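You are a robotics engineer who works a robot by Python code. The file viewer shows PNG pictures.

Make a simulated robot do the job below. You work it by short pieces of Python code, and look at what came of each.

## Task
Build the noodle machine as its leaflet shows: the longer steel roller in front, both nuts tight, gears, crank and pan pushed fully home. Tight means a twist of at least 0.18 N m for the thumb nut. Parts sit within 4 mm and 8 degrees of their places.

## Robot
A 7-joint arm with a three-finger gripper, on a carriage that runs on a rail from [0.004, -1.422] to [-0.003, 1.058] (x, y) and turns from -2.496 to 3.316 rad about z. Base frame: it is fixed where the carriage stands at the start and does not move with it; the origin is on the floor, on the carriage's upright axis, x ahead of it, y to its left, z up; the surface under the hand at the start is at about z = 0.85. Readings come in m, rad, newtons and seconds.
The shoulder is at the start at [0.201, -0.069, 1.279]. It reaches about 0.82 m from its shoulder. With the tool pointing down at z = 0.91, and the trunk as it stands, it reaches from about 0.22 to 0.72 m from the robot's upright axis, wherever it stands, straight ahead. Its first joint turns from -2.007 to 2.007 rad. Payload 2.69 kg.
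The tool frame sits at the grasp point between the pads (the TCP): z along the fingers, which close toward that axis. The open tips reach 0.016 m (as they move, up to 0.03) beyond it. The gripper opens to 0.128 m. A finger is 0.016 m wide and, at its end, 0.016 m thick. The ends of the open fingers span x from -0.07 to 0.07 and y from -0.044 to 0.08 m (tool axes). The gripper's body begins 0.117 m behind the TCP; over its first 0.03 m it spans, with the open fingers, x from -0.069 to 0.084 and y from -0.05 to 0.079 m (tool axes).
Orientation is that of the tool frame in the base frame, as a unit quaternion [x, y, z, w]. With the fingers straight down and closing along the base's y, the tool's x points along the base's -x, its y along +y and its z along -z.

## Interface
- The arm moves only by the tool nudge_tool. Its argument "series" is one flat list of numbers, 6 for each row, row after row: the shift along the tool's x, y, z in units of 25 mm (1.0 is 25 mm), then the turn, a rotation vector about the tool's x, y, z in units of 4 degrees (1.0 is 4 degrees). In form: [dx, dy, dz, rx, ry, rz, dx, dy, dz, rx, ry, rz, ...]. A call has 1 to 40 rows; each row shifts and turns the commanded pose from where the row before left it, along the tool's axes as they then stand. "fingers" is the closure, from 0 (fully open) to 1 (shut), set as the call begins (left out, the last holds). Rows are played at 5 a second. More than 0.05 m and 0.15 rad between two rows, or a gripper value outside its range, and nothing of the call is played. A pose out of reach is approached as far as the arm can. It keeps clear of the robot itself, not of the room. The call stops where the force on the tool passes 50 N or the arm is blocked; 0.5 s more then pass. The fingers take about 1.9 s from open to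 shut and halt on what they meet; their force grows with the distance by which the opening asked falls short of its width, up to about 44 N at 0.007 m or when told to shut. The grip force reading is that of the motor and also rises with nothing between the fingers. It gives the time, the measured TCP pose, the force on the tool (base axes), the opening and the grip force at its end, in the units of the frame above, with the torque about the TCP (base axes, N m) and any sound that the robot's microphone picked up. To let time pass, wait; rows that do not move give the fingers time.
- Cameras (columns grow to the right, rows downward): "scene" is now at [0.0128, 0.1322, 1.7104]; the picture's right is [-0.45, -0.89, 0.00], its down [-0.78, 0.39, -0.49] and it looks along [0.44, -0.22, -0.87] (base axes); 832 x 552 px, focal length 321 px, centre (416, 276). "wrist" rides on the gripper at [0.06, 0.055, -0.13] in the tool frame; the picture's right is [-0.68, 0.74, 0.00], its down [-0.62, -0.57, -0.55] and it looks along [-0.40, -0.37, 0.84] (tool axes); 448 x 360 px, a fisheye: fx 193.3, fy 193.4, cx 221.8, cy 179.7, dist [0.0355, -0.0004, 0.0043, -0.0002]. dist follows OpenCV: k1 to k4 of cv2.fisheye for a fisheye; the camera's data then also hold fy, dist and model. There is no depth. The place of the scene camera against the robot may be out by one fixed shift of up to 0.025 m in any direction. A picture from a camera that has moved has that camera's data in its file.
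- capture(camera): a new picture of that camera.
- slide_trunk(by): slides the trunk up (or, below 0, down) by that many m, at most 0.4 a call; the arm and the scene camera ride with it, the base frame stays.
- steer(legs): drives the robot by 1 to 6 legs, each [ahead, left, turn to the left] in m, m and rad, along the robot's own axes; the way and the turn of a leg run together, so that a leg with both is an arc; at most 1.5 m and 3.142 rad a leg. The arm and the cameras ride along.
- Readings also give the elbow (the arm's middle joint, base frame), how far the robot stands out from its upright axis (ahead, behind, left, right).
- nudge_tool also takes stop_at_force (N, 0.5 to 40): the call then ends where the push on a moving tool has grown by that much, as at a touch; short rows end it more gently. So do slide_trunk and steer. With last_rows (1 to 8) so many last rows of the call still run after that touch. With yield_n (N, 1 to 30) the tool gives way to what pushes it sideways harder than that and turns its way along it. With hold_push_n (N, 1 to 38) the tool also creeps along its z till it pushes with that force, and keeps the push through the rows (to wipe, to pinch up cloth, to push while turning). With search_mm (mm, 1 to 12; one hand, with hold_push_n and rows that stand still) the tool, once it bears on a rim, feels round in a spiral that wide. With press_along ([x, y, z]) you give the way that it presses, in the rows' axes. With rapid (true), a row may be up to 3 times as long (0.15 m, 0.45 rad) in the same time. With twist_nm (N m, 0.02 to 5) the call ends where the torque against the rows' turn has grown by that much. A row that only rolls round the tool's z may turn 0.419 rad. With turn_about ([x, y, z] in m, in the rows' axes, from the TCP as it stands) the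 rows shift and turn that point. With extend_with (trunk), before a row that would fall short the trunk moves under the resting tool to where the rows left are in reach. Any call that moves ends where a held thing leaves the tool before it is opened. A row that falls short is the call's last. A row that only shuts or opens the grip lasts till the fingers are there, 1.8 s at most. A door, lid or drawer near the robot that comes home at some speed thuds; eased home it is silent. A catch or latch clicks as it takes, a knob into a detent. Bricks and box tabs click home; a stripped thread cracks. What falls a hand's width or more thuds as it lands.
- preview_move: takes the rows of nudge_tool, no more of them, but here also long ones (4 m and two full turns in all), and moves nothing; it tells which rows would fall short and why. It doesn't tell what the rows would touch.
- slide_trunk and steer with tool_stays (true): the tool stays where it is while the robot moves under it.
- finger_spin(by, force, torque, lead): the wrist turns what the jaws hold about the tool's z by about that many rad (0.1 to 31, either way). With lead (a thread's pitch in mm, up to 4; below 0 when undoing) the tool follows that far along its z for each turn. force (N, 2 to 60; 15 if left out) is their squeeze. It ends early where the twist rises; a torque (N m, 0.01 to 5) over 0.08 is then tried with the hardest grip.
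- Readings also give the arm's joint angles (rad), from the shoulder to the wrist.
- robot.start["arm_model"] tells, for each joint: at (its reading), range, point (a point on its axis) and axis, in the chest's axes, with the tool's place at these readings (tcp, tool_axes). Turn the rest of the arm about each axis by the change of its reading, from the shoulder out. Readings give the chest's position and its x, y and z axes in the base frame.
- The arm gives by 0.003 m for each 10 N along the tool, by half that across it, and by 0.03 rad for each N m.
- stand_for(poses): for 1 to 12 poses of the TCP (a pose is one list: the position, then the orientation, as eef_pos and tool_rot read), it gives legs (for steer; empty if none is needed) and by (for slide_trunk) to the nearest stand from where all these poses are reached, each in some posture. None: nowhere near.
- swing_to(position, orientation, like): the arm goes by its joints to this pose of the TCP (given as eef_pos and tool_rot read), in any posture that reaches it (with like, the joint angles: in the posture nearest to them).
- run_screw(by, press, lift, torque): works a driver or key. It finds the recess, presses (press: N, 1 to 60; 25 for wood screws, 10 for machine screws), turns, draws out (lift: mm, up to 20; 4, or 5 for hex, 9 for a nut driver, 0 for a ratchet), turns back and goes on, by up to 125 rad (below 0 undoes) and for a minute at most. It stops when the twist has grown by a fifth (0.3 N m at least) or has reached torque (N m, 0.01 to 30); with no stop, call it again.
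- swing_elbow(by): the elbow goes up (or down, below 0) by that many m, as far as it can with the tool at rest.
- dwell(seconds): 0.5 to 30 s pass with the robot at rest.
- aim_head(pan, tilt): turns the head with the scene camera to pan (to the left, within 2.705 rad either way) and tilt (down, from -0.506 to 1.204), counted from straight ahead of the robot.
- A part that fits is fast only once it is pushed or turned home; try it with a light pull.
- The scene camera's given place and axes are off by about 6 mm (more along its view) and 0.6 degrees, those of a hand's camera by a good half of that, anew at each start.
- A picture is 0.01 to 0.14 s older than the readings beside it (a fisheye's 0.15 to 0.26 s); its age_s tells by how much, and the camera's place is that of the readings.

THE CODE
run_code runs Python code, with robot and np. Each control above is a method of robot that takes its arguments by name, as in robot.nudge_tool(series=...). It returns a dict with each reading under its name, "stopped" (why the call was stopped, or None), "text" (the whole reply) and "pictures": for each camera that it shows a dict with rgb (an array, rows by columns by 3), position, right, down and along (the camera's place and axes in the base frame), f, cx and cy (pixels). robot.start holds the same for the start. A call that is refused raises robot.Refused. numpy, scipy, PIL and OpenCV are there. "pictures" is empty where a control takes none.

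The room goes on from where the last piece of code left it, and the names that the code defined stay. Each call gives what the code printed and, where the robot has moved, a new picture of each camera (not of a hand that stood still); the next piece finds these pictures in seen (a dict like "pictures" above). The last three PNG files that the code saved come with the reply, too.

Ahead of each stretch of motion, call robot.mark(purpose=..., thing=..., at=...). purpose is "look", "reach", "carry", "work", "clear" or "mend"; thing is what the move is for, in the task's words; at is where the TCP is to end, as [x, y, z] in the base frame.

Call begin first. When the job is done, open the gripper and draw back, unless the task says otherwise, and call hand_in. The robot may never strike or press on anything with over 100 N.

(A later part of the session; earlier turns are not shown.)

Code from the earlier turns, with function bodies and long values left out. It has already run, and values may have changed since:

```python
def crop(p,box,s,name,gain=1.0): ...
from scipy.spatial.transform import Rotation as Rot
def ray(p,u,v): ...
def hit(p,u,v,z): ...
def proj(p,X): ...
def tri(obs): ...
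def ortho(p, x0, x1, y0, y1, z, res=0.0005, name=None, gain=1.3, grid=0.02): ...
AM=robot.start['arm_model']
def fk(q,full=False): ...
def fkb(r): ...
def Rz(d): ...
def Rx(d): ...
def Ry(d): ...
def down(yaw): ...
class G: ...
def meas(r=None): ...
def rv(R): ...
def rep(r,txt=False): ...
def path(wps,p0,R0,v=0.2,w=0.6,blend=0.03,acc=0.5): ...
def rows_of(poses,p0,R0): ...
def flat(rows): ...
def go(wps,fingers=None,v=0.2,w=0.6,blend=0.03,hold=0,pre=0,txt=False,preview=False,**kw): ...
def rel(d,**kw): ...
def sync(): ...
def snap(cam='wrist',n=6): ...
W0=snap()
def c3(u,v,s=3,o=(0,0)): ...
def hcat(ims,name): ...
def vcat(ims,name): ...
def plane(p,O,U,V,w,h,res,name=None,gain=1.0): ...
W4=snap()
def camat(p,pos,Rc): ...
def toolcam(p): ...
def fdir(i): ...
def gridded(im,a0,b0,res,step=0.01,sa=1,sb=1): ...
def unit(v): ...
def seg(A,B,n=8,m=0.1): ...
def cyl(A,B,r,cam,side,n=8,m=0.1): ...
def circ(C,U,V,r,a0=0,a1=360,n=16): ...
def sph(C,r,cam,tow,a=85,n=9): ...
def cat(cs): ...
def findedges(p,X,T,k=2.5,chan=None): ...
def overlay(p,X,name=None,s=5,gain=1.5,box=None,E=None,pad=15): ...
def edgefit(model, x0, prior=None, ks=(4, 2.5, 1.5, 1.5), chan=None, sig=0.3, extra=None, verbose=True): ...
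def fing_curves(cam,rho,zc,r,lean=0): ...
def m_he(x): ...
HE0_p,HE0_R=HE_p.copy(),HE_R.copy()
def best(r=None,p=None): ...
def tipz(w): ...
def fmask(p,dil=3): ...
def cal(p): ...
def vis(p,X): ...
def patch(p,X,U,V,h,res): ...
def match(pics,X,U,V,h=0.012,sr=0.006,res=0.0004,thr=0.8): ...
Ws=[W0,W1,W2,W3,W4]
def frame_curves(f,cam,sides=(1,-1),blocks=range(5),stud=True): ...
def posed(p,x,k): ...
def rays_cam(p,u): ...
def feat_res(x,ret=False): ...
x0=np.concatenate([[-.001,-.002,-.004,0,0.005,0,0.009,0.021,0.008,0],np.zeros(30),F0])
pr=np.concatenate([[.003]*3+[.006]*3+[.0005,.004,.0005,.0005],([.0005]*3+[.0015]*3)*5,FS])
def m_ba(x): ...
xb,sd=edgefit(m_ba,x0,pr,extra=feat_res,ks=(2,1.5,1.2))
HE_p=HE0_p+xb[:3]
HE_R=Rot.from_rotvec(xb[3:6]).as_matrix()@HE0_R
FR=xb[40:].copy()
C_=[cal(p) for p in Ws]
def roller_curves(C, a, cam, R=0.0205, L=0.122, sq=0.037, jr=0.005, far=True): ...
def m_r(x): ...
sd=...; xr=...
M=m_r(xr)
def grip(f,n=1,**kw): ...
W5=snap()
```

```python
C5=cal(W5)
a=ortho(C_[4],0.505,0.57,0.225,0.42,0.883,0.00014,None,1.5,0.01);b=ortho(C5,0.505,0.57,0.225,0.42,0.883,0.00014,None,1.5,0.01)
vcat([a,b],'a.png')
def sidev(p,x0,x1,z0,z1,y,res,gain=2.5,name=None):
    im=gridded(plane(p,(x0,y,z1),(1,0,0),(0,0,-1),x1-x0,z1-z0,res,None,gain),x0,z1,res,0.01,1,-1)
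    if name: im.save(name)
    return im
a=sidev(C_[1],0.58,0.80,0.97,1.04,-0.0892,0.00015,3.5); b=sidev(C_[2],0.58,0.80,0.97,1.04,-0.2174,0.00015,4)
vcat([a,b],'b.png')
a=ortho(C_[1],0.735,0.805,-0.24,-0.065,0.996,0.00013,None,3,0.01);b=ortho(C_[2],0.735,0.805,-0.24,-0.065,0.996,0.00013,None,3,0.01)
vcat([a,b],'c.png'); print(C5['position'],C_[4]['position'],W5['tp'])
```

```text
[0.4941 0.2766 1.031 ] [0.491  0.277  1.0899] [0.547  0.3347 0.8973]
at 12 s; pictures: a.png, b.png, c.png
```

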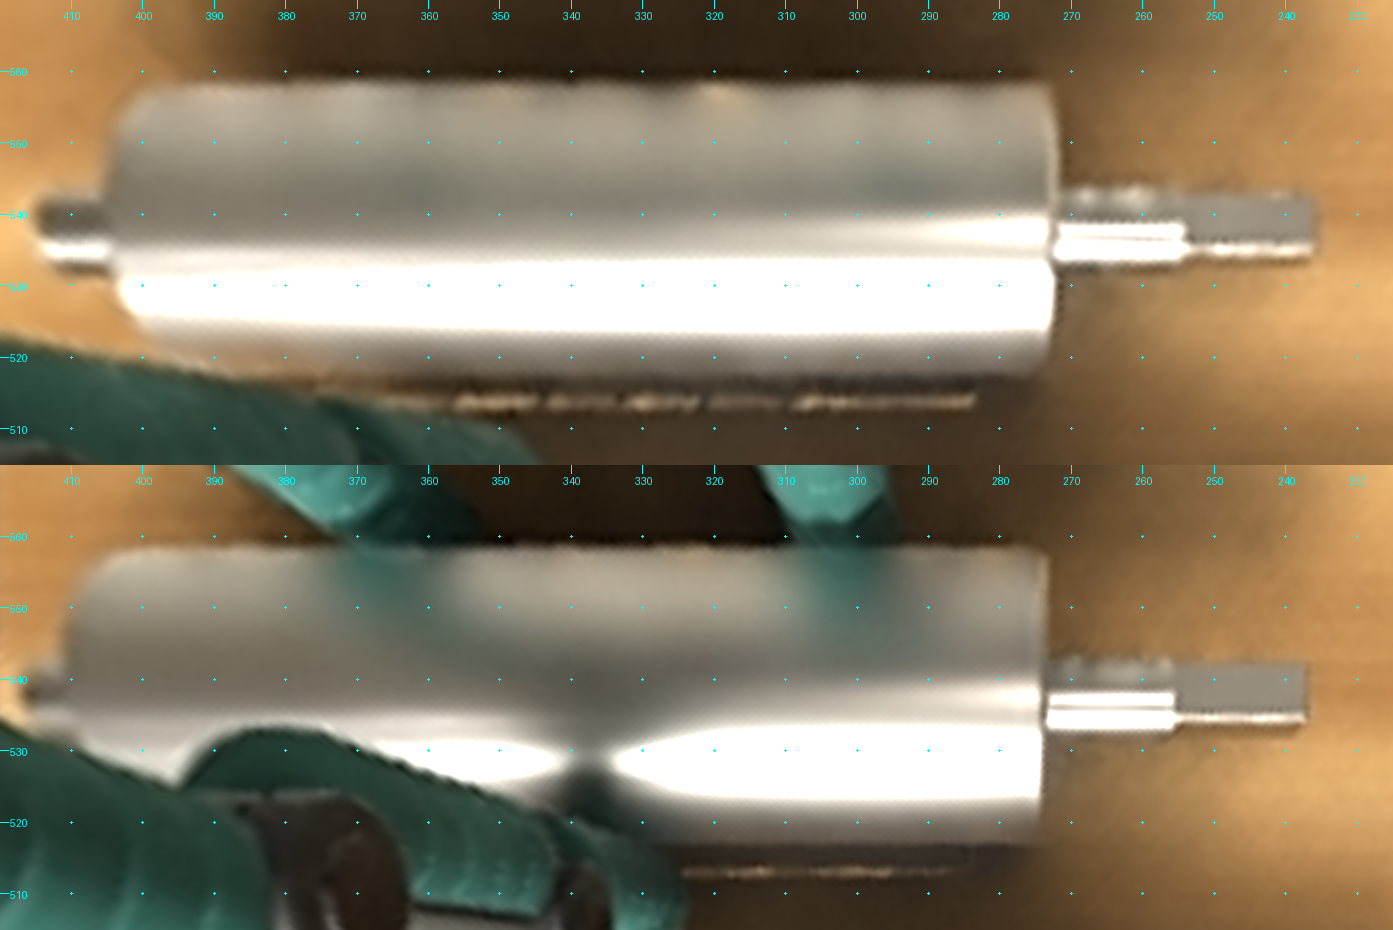

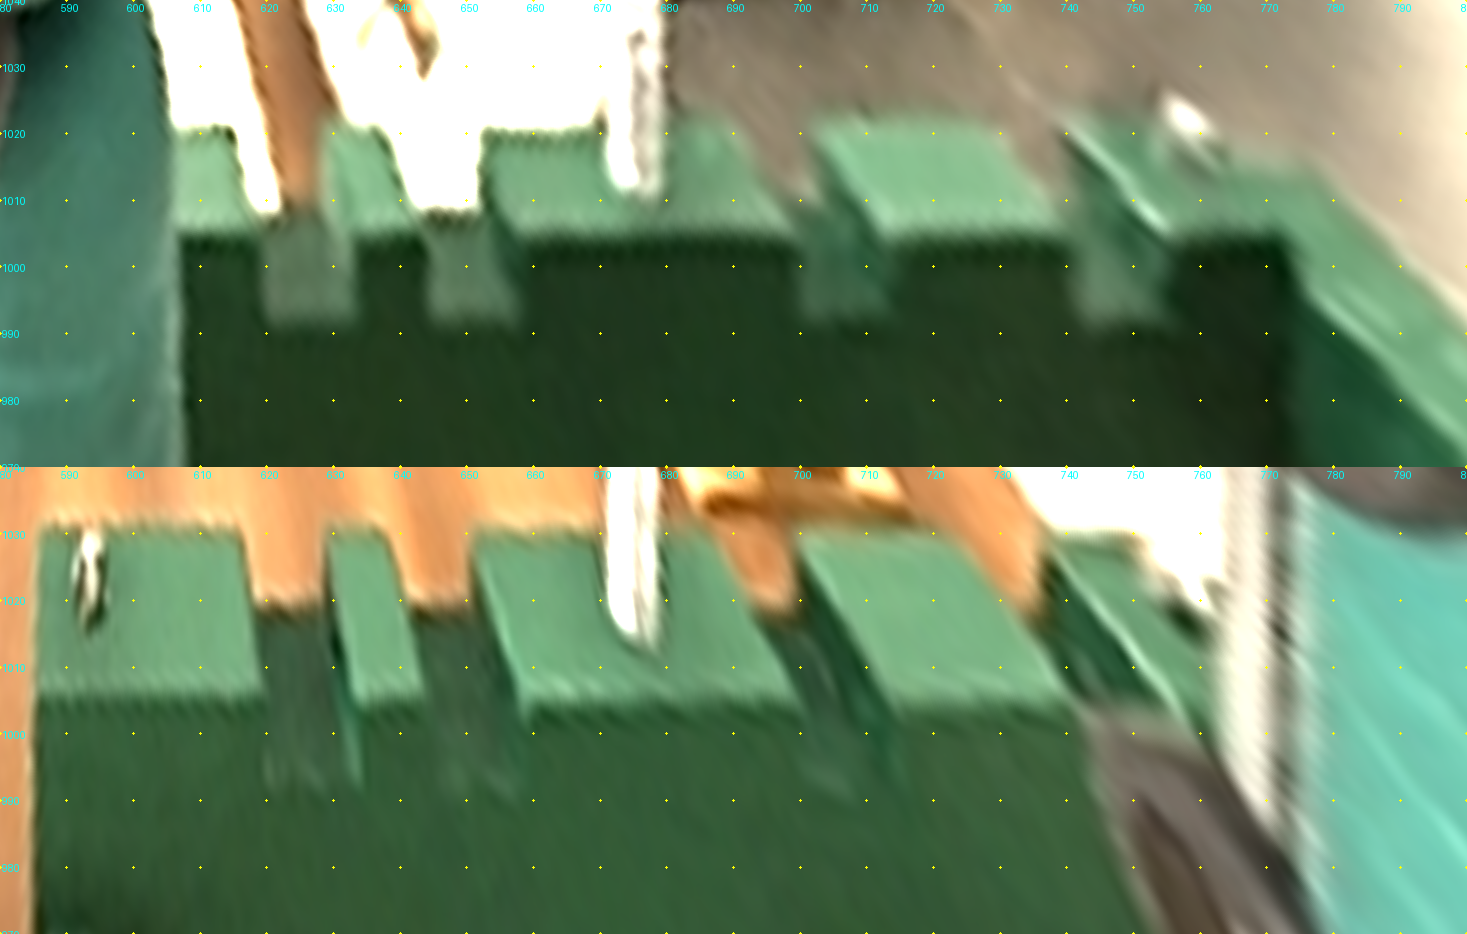

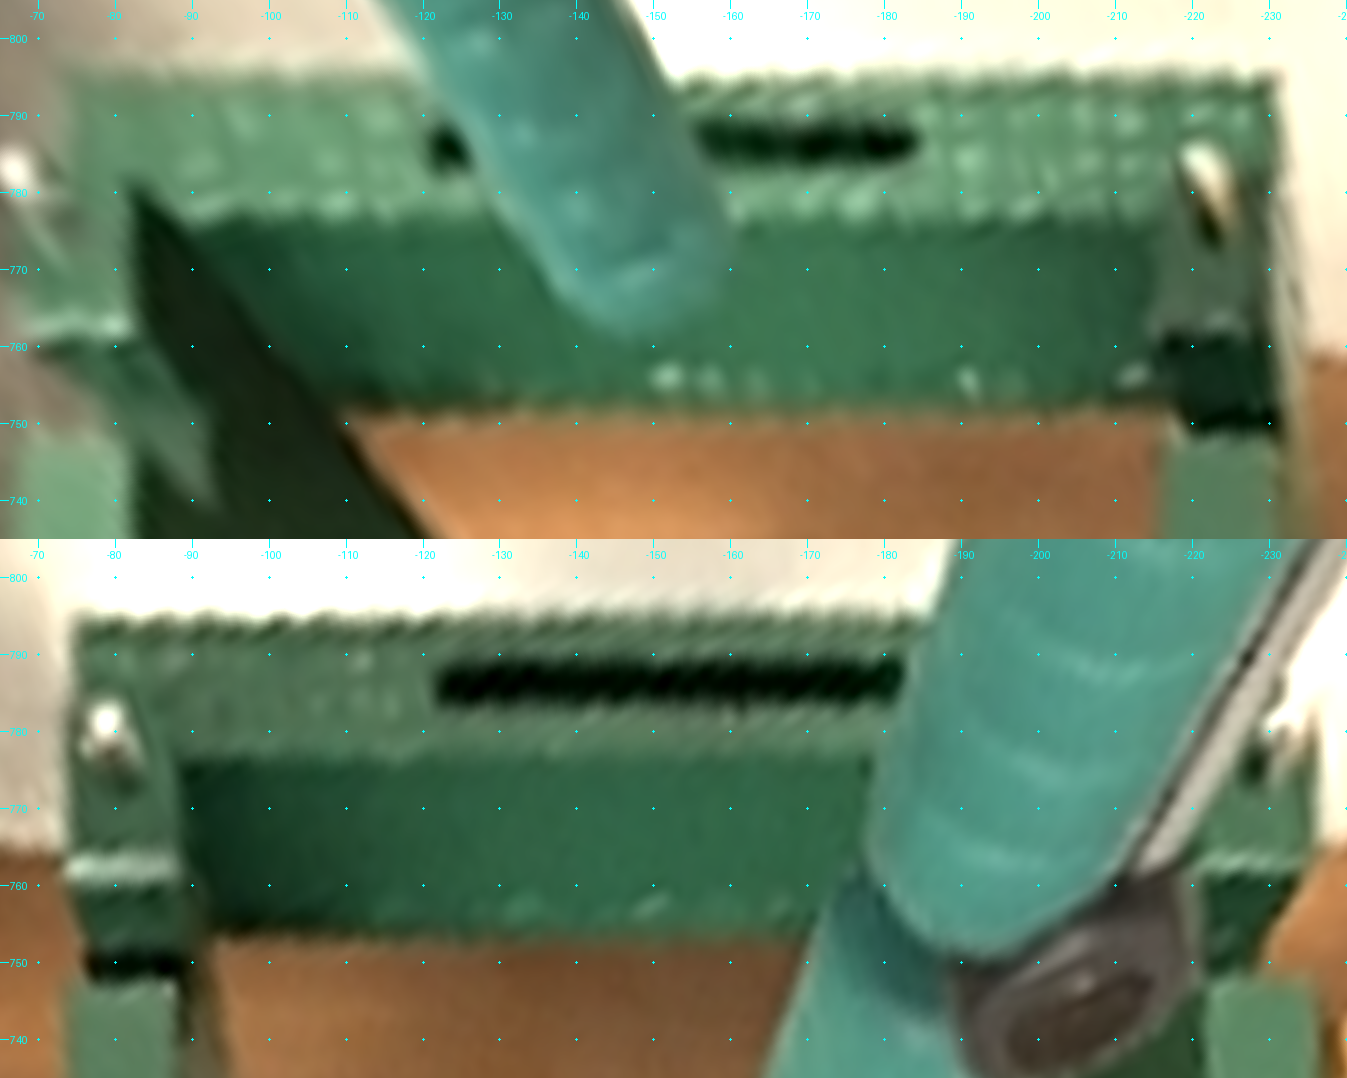

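```python
LIM=np.array(AM['range'])
def jac(q):
    p,R=fk(q); J=np.zeros((6,7))
    for i in range(7):
        d=np.array(q,float); d[i]+=1e-5; p2,R2=fk(d); J[:3,i]=(p2-p)/1e-5; J[3:,i]=rv(R2@R.T)/1e-5
    return p,R,J
def dik(q,pt,Rt,n=30):
    q=np.array(q,float)
    for it in range(n):
        p,R,J=jac(q); e=np.concatenate([pt-p,0.3*rv(Rt@R.T)]); J[3:]*=0.3
        if np.linalg.norm(e)<1e-4: break
        dq=J.T@np.linalg.solve(J@J.T+1e-5*np.eye(6),e); dq*=min(1,0.2/np.abs(dq).max()); q=np.clip(q+dq,LIM[:,0],LIM[:,1])
    return q,np.linalg.norm(e)
def sim(wps,q=None,p0=None,R0=None,chest=None,head=None,every=3):
    q=np.array(G.r['joint angles'] if q is None else q); c=np.array(G.r['chest position'] if chest is None else chest); H=Rz(np.degrees(G.r['robot x, y, heading'][2]) if head is None else head)
    ps=path(wps,G.cp if p0 is None else p0,G.cR if R0 is None else R0)
    for k,(p,R) in enumerate(ps):
        q,e=dik(q,H.T@(p-c),H.T@R)
        if k%every==0 or k==len(ps)-1: print(k,p.round(3),q.round(2),'%.4f'%e)
    return q
def tilt(th,yaw=90): return Ry(-th)@down(yaw)
YC=-0.1532
off=np.array([0.0007,0.0092,0.0143]); Rp=Rz(0.1)@tilt(35)
def tcp(X,R,o): return np.array(X,float)-R@o
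wps=[((0.547,0.330,0.97),down(90)),(tcp((0.68,0.03,1.085),tilt(25),off),tilt(25)),(tcp((0.742,YC+0.01,1.08),Rp,off),Rp),(tcp((0.748,YC,1.022),Rp,off),Rp)]
go(wps,preview=True,blend=0.05); sim(wps)
Rq=tilt(57); w2=wps[:2]+[(tcp((0.70,YC,1.08),Rq,off),Rq),(tcp((0.706,YC,0.9975),Rq,off),Rq)]
go(w2,preview=True); sim(w2)
```

```text
19 every row is in reach
0 [0.547 0.333 0.907] [-0.23 -0.49  1.25  1.27 -0.19  0.72 -1.03] 0.0000
3 [0.564 0.292 0.987] [-0.13 -0.55  0.99  1.49 -0.25  0.72 -1.03] 0.0000
6 [0.609 0.192 1.031] [ 0.05 -0.58  0.79  1.73 -0.37  0.52 -0.97] 0.0000
9 [0.655 0.092 1.075] [ 0.22 -0.56  0.66  1.85 -0.46  0.38 -0.99] 0.0000
12 [ 0.697 -0.012  1.101] [ 0.41 -0.54  0.63  1.85 -0.38  0.23 -1.19] 0.0001
15 [ 0.735 -0.124  1.097] [ 0.82 -0.79  0.79  1.61  0.05  0.18 -1.73] 0.0000
18 [ 0.747 -0.153  1.039] [ 0.99 -0.94  1.01  1.41  0.24  0.13 -1.91] 0.0000
20 every row is in reach
0 [0.547 0.333 0.906] [-0.23 -0.49  1.25  1.27 -0.19  0.72 -1.03] 0.0000
3 [0.563 0.294 0.986] [-0.14 -0.55  0.99  1.48 -0.24  0.73 -1.03] 0.0000
6 [0.608 0.196 1.029] [ 0.04 -0.58  0.8   1.73 -0.36  0.53 -0.97] 0.0000
9 [0.652 0.098 1.072] [ 0.21 -0.56  0.66  1.85 -0.46  0.38 -0.98] 0.0000
12 [ 0.684 -0.006  1.101] [ 0.48 -0.68  0.6   1.97 -1.27  0.12 -0.2 ] 0.0001
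15 [ 0.691 -0.121  1.097] [ 1.95 -2.03  1.12  1.14 -1.94  0.05  0.38] 0.0175
18 [ 0.698 -0.152  1.022] [ 1.93 -1.92  1.33  1.14  0.06 -0.37 -1.45] 0.0000
19 [ 0.699 -0.152  1.013] [ 1.92 -1.91  1.35  1.12  0.07 -0.38 -1.45] 0.0000
at 12 s; pictures: scene, wrist
```

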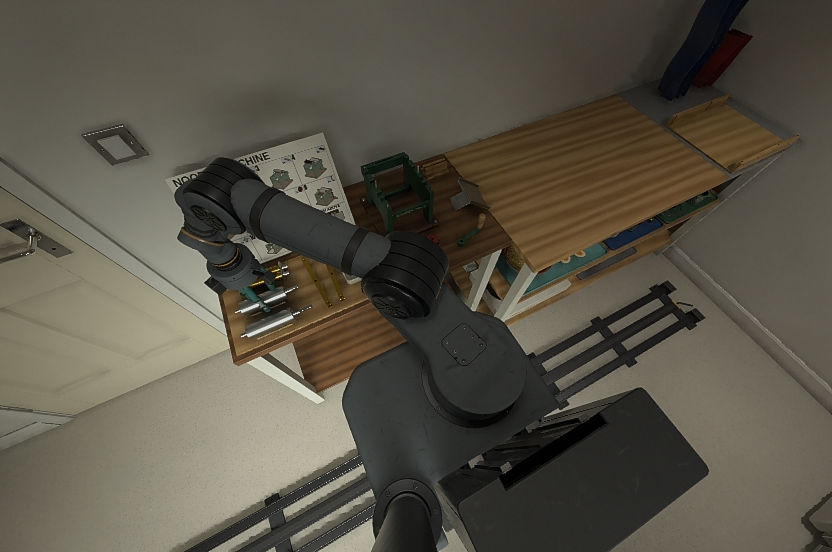

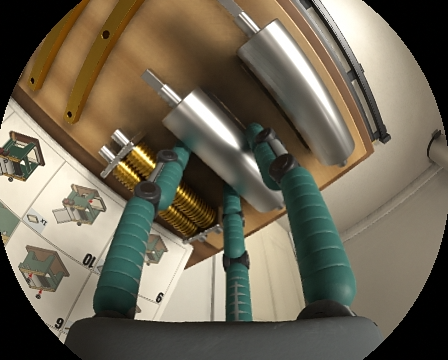

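```python
Rp=Rz(0.1)@tilt(33)
robot.mark(purpose='carry',thing='shorter steel roller',at=list(tcp((0.748,YC,0.9975),Rp,off)))
wps=[((0.547,0.332,0.97),down(90)),(tcp((0.68,0.03,1.085),tilt(23),off),tilt(23)),(tcp((0.744,YC+0.003,1.08),Rp,off),Rp),(tcp((0.748,YC,1.022),Rp,off),Rp)]
go(wps,blend=0.05,v=0.18,txt=True)
W6=snap()
crop(W6,(0,0,448,360),3,'a.png',1.4)
def locate(p,blocks=range(5),sides=(1,-1),occ=None,ks=(3,2,1.3),ps=0.001,rs=0.002):
    cal(p)
    if 'tp0' not in p: p['tp0'],p['tR0']=p['tp'],p['tR']
    def m(x):
        R=Rot.from_rotvec(x[3:]).as_matrix()@p['tR0']; q=camat(p,p['tp0']+x[:3]+R@HE_p,R@HE_R)
        return [(q,*frame_curves(FR,q['position'],sides,blocks,False),(lambda q,X: vis(q,X)&(~occ(q,X) if occ else True)))]
    x,sd=edgefit(m,np.zeros(6),[ps]*3+[rs]*3,ks=ks)
    print('locate',x*1000,sd*1000); p['tp']=p['tp0']+x[:3]; p['tR']=Rot.from_rotvec(x[3:]).as_matrix()@p['tR0']; return m(x)[0]
c=cal(W6); overlay(c,frame_curves(FR,c['position'])[0],'b.png',5,1.8)
```

```text
t=16.1 pos [ 0.7481 -0.1499  1.0456] fk [ 0.7483 -0.151   1.0474] cmd [ 0.7479 -0.1525  1.039 ] dR [ 0.92 -0.89 -0.34] F [0.9, -1.5, 9.0] T [0.81, -0.07, -0.11] w 0.0578 ff 39.5 stop None
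time: 16.1
eef_pos: [0.7481, -0.1499, 1.0456]
tool_rot: [-0.673, 0.679, -0.201, 0.211]
ft_force: [0.9, -1.5, 9.0]
torque: [0.81, -0.07, -0.11]
gripper_width: 0.0578
finger_force: 39.5
joint angles: [0.929, -0.866, 0.984, 1.429, 0.278, 0.169, -1.967]
elbow: [0.4109, -0.1432, 1.4296]
joints allow a turn about the tool's z of: [6.283, -1.222]
trunk travel left (down, up): [-0.916, 0.074]
robot x, y, heading: [0.0006, 0.0015, 0.001]
stands out: [0.789, 0.219, 1.269, 1.632]
chest position: [-0.0011, -0.0006, 1.2999]
chest axes: [[1.0, -0.0001, 0.0009], [0.0001, 1.0, 0.0003], [-0.0009, -0.0003, 1.0]]
head pan, tilt: [-0.464, 1.054]
pic 9 wrist
at 16 s; pictures: scene, wrist, a.png, b.png
```

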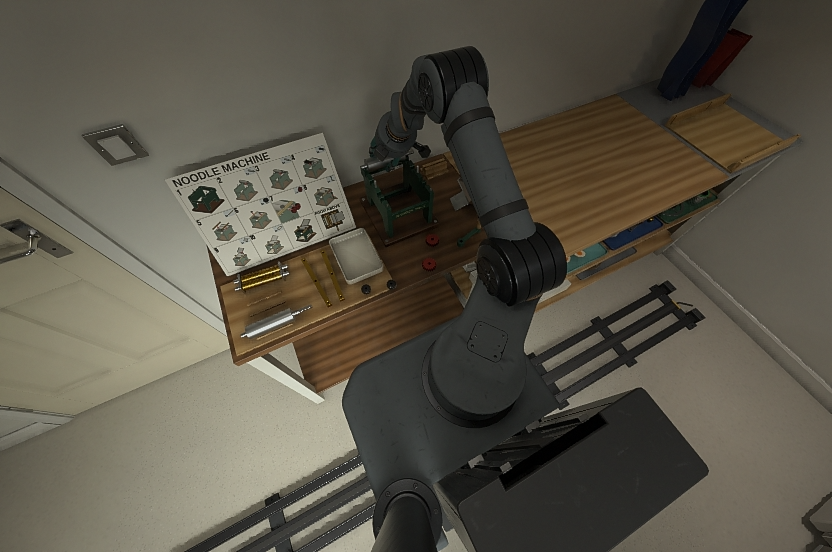

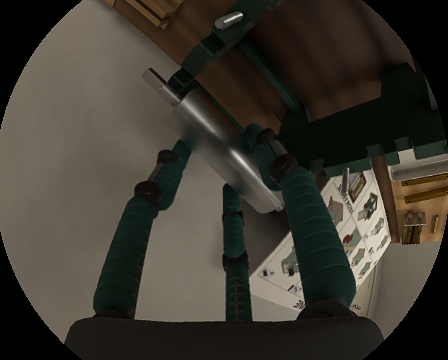

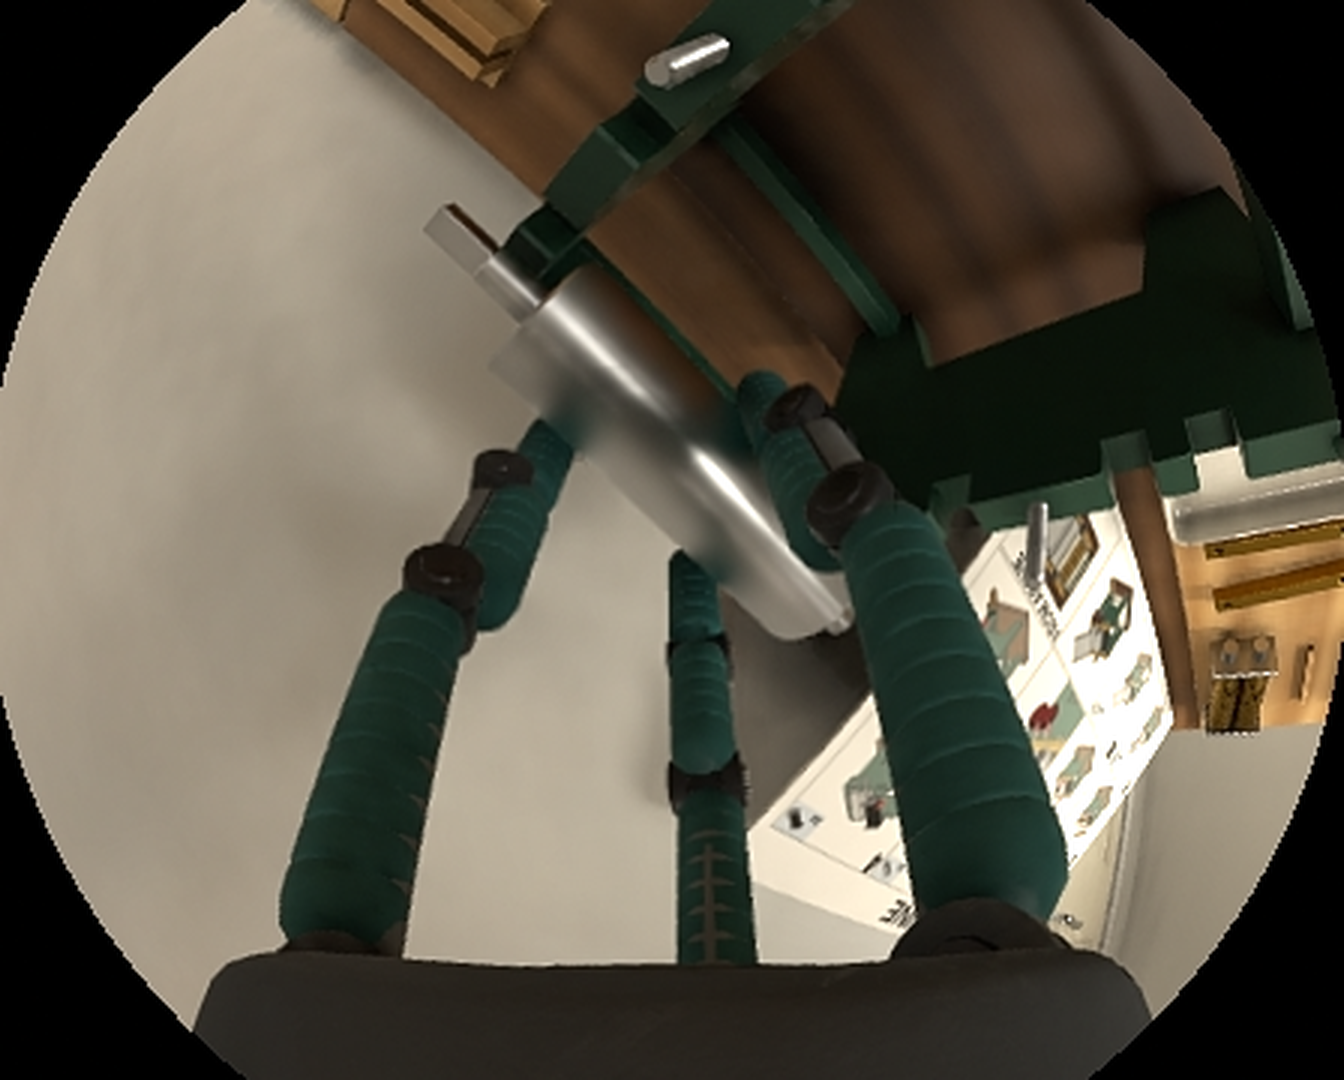

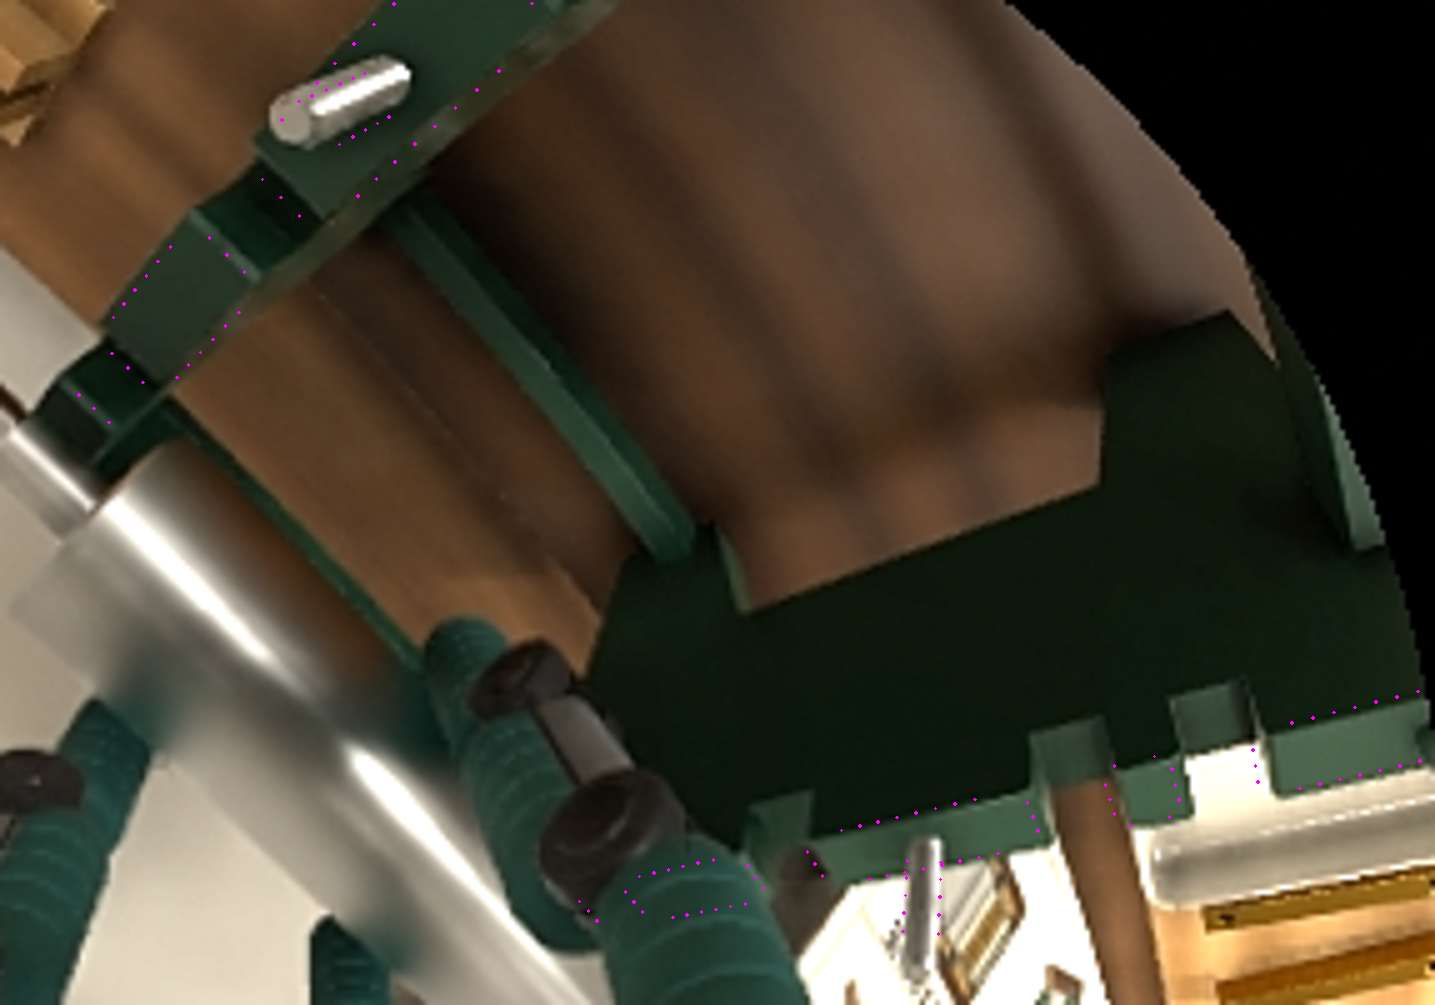

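```python
rep(robot.dwell(seconds=0.5))
W6=snap(); S6=snap('scene')
c=locate(W6,ks=(5,3,2,1.3),ps=0.002,rs=0.004); overlay(c,frame_curves(FR,c['position'])[0],'b.png',5,1.8)
print(W6['tp'],np.degrees(rv(W6['tR']@Rp.T)),[W6['tp']+W6['tR']@(off+[s,0,0]) for s in (-0.06,0,0.06)])
crop(S6,(345,115,455,225),11,'a.png',2.5)
crop(W6,(230,160,340,240),12,'c.png',2.0)
```

```text
t=16.6 pos [ 0.7481 -0.1499  1.0456] fk [ 0.7484 -0.1501  1.047 ] cmd [ 0.7479 -0.1525  1.039 ] dR [ 0.89 -0.87 -0.26] F [2.5, -0.8, 8.7] T [0.71, -0.12, -0.09] w 0.0578 ff 39.3 stop None
   extra {'mean force': [1.18, -1.57, 8.12]}
pic 10 wrist
pic 11 scene
n [77] med|r| [0.11]
locate [ 2.2324  0.5425 -1.662   2.4351 -3.5899  2.0932] [0.1335 0.0957 0.1688 1.9342 1.7781 1.0989]
Traceback (most recent call last):
  File "code20", line 4, in <module>
    c=locate(W6,ks=(5,3,2,1.3),ps=0.002,rs=0.004); overlay(c,frame_curves(FR,c['position'])[0],'b.png',5,1.8)
                                                                             ~^^^^^^^^^^^^
TypeError: tuple indices must be integers or slices, not str
at 17 s; pictures: scene, wrist
```

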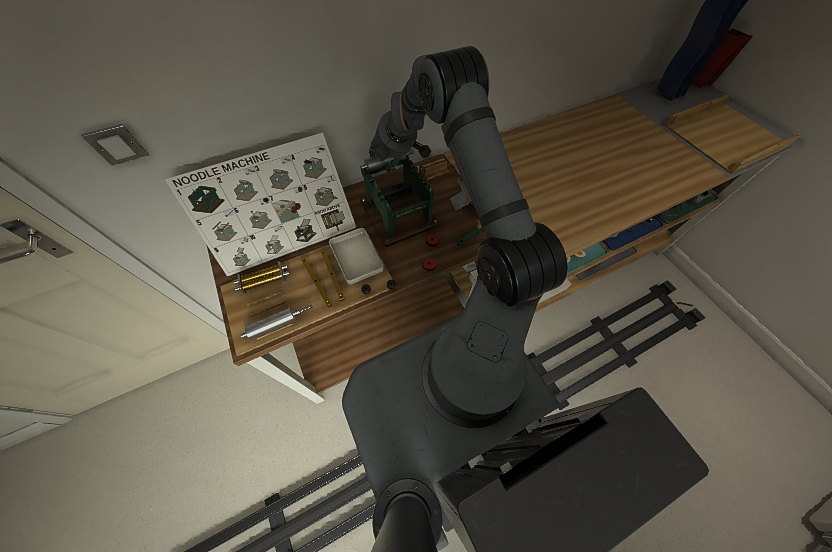

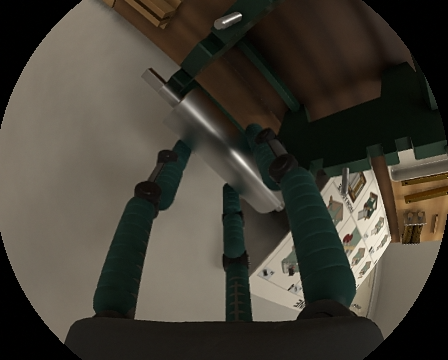

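```python
_loc=locate
def locate(p,**k): return _loc(p,**k)[0]
c=cal(W6)
print(W6['tp'],np.degrees(rv(W6['tR']@Rp.T)),[W6['tp']+W6['tR']@(off+[s,0,0]) for s in (-0.06,0,0.06)])
Xr=roller_curves(W6['tp']+W6['tR']@off,W6['tR'][:,0],c['position'],0.02,0.12,0.0365,0.0055)[0]
overlay(c,np.concatenate([frame_curves(FR,c['position'])[0],Xr]),'b.png',5,1.8,box=(130,0,448,225))
crop(S6,(345,115,455,225),11,'a.png',2.5)
a=gridded(plane(toolcam(W5),(-0.09,-0.025,0.0143),(1,0,0),(0,1,0),0.195,0.065,0.00014,None,1.3),-0.09,-0.025,0.00014)
b=gridded(plane(toolcam(W6),(-0.09,-0.025,0.0143),(1,0,0),(0,1,0),0.195,0.065,0.00014,None,2),-0.09,-0.025,0.00014)
vcat([a,b],'c.png')
```

```text
[ 0.7511 -0.1496  1.0451] [ 1.1036 -1.0718 -0.1747] [array([ 0.7516, -0.09  ,  1.0293]), array([ 0.7515, -0.15  ,  1.0281]), array([ 0.7514, -0.21  ,  1.027 ])]
at 17 s; pictures: b.png, a.png, c.png
```

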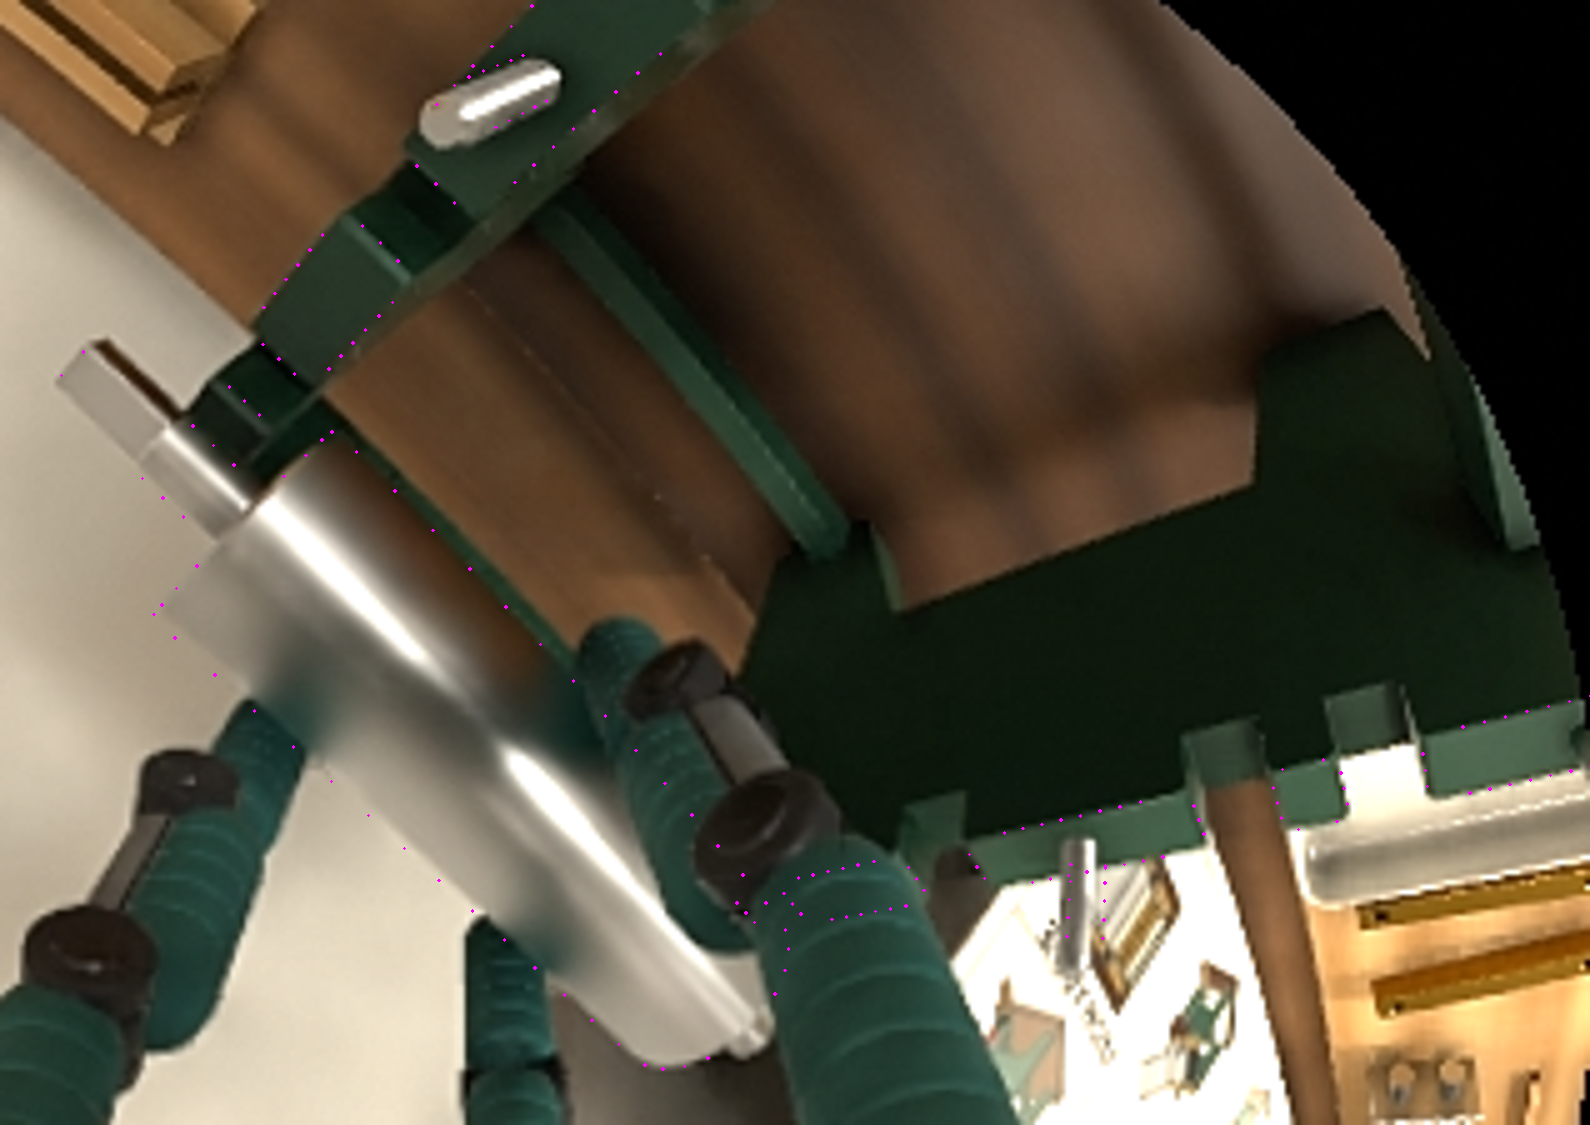

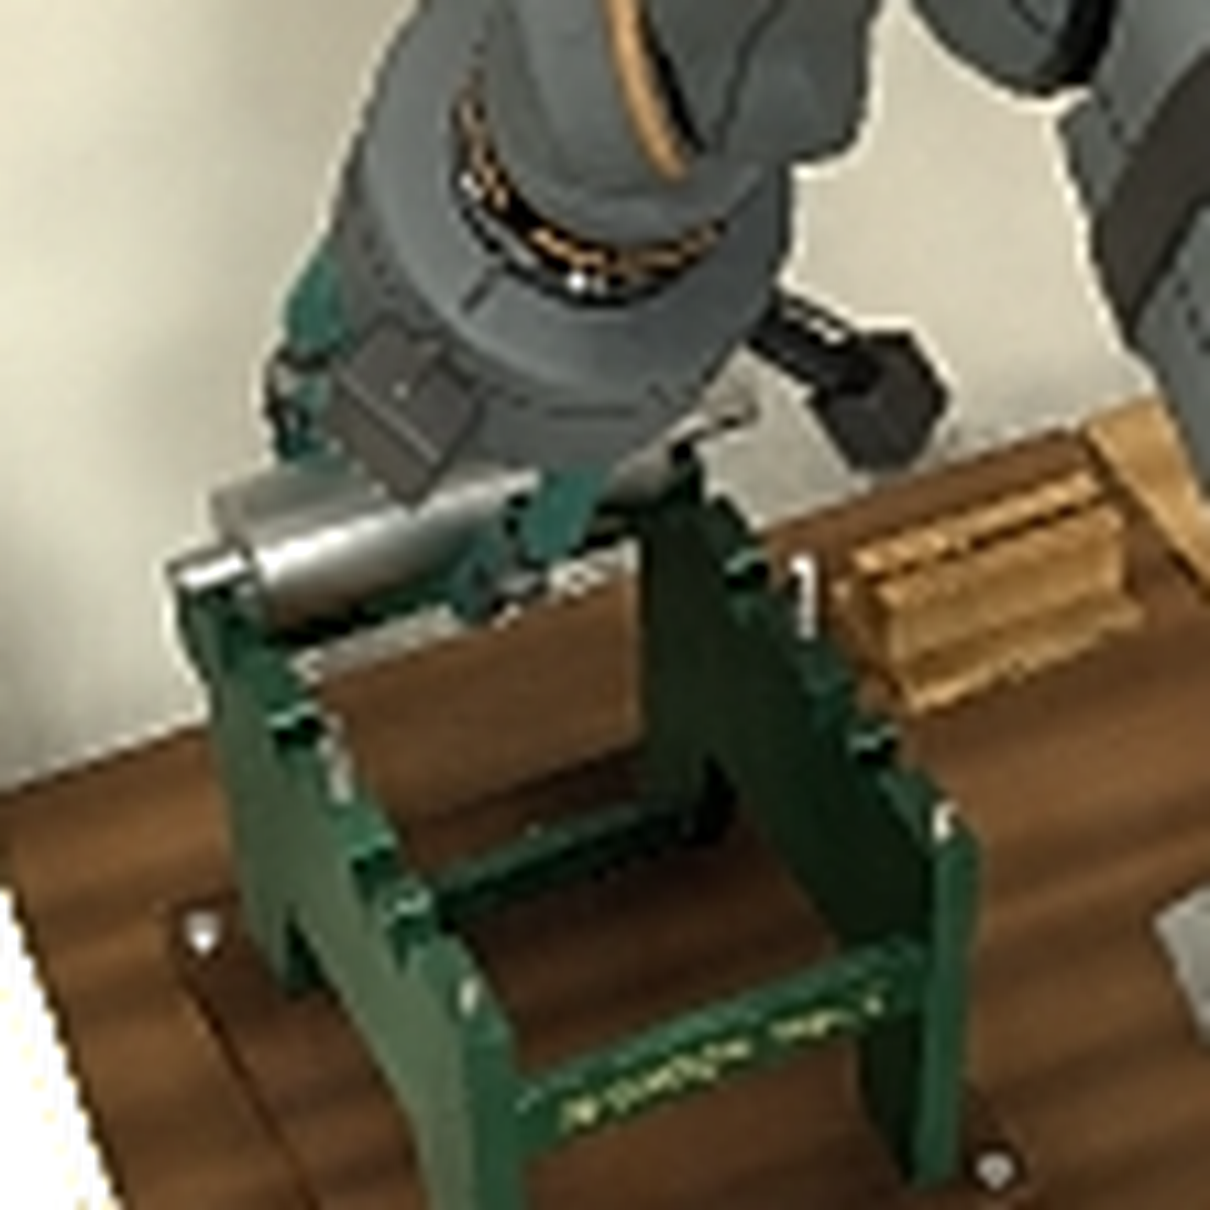

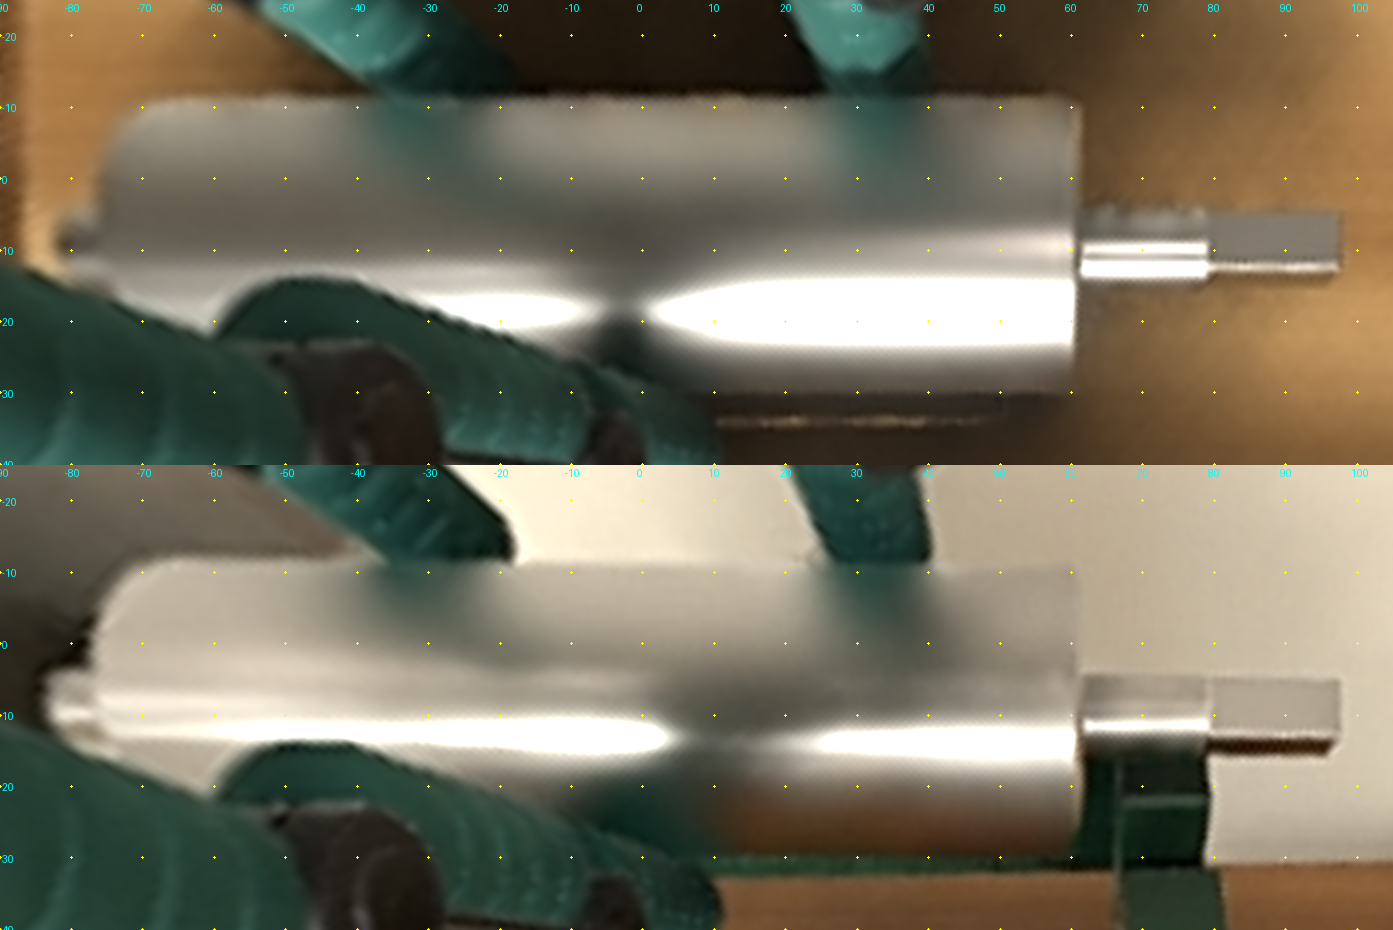

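```python
off=np.array([-0.0012,0.008,0.0188])
go([((0.7478,-0.1525,1.048),None),((0.7425,-0.155,1.050),None)],v=0.03,hold=2)
W7=snap(); c=locate(W7)
print(W7['tp'],np.degrees(rv(W7['tR']@Rp.T)),[W7['tp']+W7['tR']@(off+[s,0,0]) for s in (-0.062,0,0.062)])
```

```text
t=18.0 pos [ 0.743  -0.1527  1.0482] fk [ 0.7441 -0.1521  1.0492] cmd [ 0.7425 -0.155   1.05  ] dR [-0.28  0.05 -0.01] F [-1.0, -0.3, -6.3] T [0.01, -0.01, -0.01] w 0.0578 ff 39.6 stop None
   extra {'mean force': [-0.23, -0.14, -5.1], "joints allow a turn about the tool's z of": [6.283, -1.222]}
pic 12 wrist
n [85] med|r| [0.13]
locate [ 2.0149  0.6278 -1.6016  1.5281 -1.558   1.7391] [0.114  0.0866 0.1358 1.4602 1.3356 0.8655]
[ 0.7461 -0.1517  1.047 ] [-0.198  -0.0279  0.0905] [array([ 0.7495, -0.0885,  1.0267]), array([ 0.7497, -0.1505,  1.0269]), array([ 0.7499, -0.2125,  1.0271])]
at 18 s; pictures: scene, wrist
```

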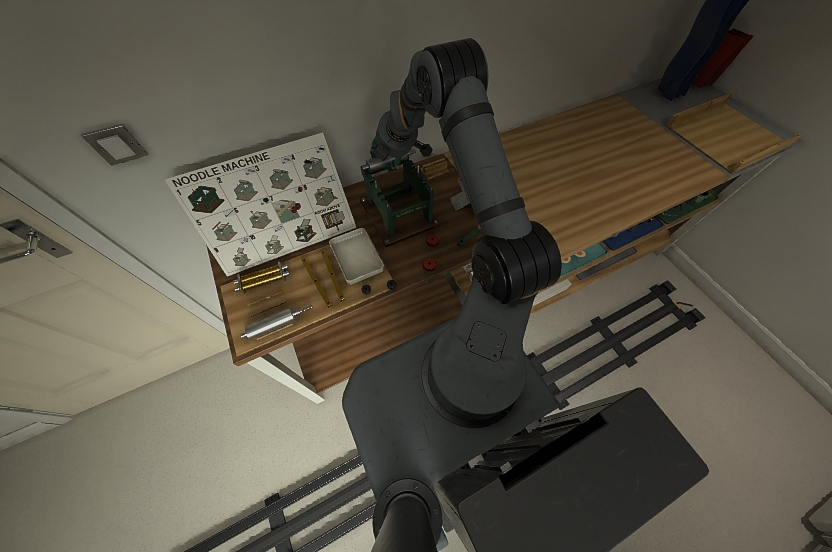

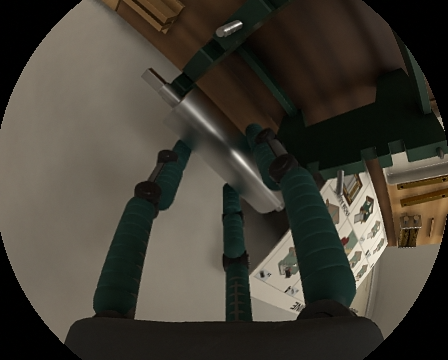

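```python
go([(G.cp+[-0.0019,-0.0029,0],None)],v=0.03)
W8=snap(); c=locate(W8)
X=W8['tp']+W8['tR']@off; print(X,np.degrees(rv(W8['tR']@Rp.T)))
d=np.array([0.7478,-0.1533,0])-X; d[2]=0
if np.abs(d).max()<0.0015:
    go([(G.cp+d+[0,0,-0.002],None),(G.cp+d+[0,0,0.999-X[2]],None)],v=0.02,stop_at_force=4,txt=True)
    W9=snap(); c=locate(W9); print(W9['tp']+W9['tR']@off,np.degrees(rv(W9['tR']@Rp.T)))
    crop(W9,(110,0,330,220),6,'a.png',1.8)
```

```text
t=18.5 pos [ 0.7406 -0.1541  1.0493] fk [ 0.7424 -0.1546  1.0484] cmd [ 0.7406 -0.1579  1.05  ] dR [-0.23  0.05 -0.17] F [-0.4, 0.6, -4.9] T [-0.04, 0.03, 0.02] w 0.0578 ff 39.1 stop None
   extra {"joints allow a turn about the tool's z of": [6.283, -1.222]}
pic 13 wrist
n [79] med|r| [0.14]
locate [ 2.2206  0.3848 -1.7958  0.5679 -1.0935  1.8266] [0.1054 0.0888 0.1332 1.4509 1.3146 0.8485]
[ 0.748  -0.1533  1.0267] [-0.1557  0.0379  0.0165]
t=20.5 pos [ 0.7398 -0.1561  1.0222] fk [ 0.7429 -0.156   1.0216] cmd [ 0.7404 -0.1579  1.0223] dR [-0.31 -0.03 -0.19] F [-0.4, 1.3, -4.0] T [-0.07, 0.06, -0.08] w 0.0578 ff 39.4 stop None
time: 20.5
eef_pos: [0.7398, -0.1561, 1.0222]
tool_rot: [0.678, -0.678, 0.203, -0.199]
ft_force: [-0.4, 1.3, -4.0]
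torque: [-0.07, 0.06, -0.08]
gripper_width: 0.0578
finger_force: 39.4
joint angles: [0.937, -0.873, 1.026, 1.443, 0.271, 0.115, -1.953]
elbow: [0.4141, -0.1448, 1.4161]
joints allow a turn about the tool's z of: [6.283, -1.222]
trunk travel left (down, up): [-0.916, 0.074]
robot x, y, heading: [0.0006, 0.0015, 0.001]
stands out: [0.782, 0.219, 1.269, 1.632]
chest position: [0.0015, -0.0, 1.2983]
chest axes: [[1.0, 0.0001, -0.0008], [-0.0001, 1.0, -0.0001], [0.0008, 0.0001, 1.0]]
head pan, tilt: [-0.464, 1.054]
pic 14 wrist
n [77] med|r| [0.22]
locate [ 2.0059  0.3352  0.0124  0.2002 -1.8832  3.4088] [0.079  0.0654 0.1367 1.3977 1.3001 0.7691]
[ 0.7478 -0.1549  1.0019] [-0.2814 -0.1255 -0.0324]
at 21 s; pictures: scene, wrist, a.png
```

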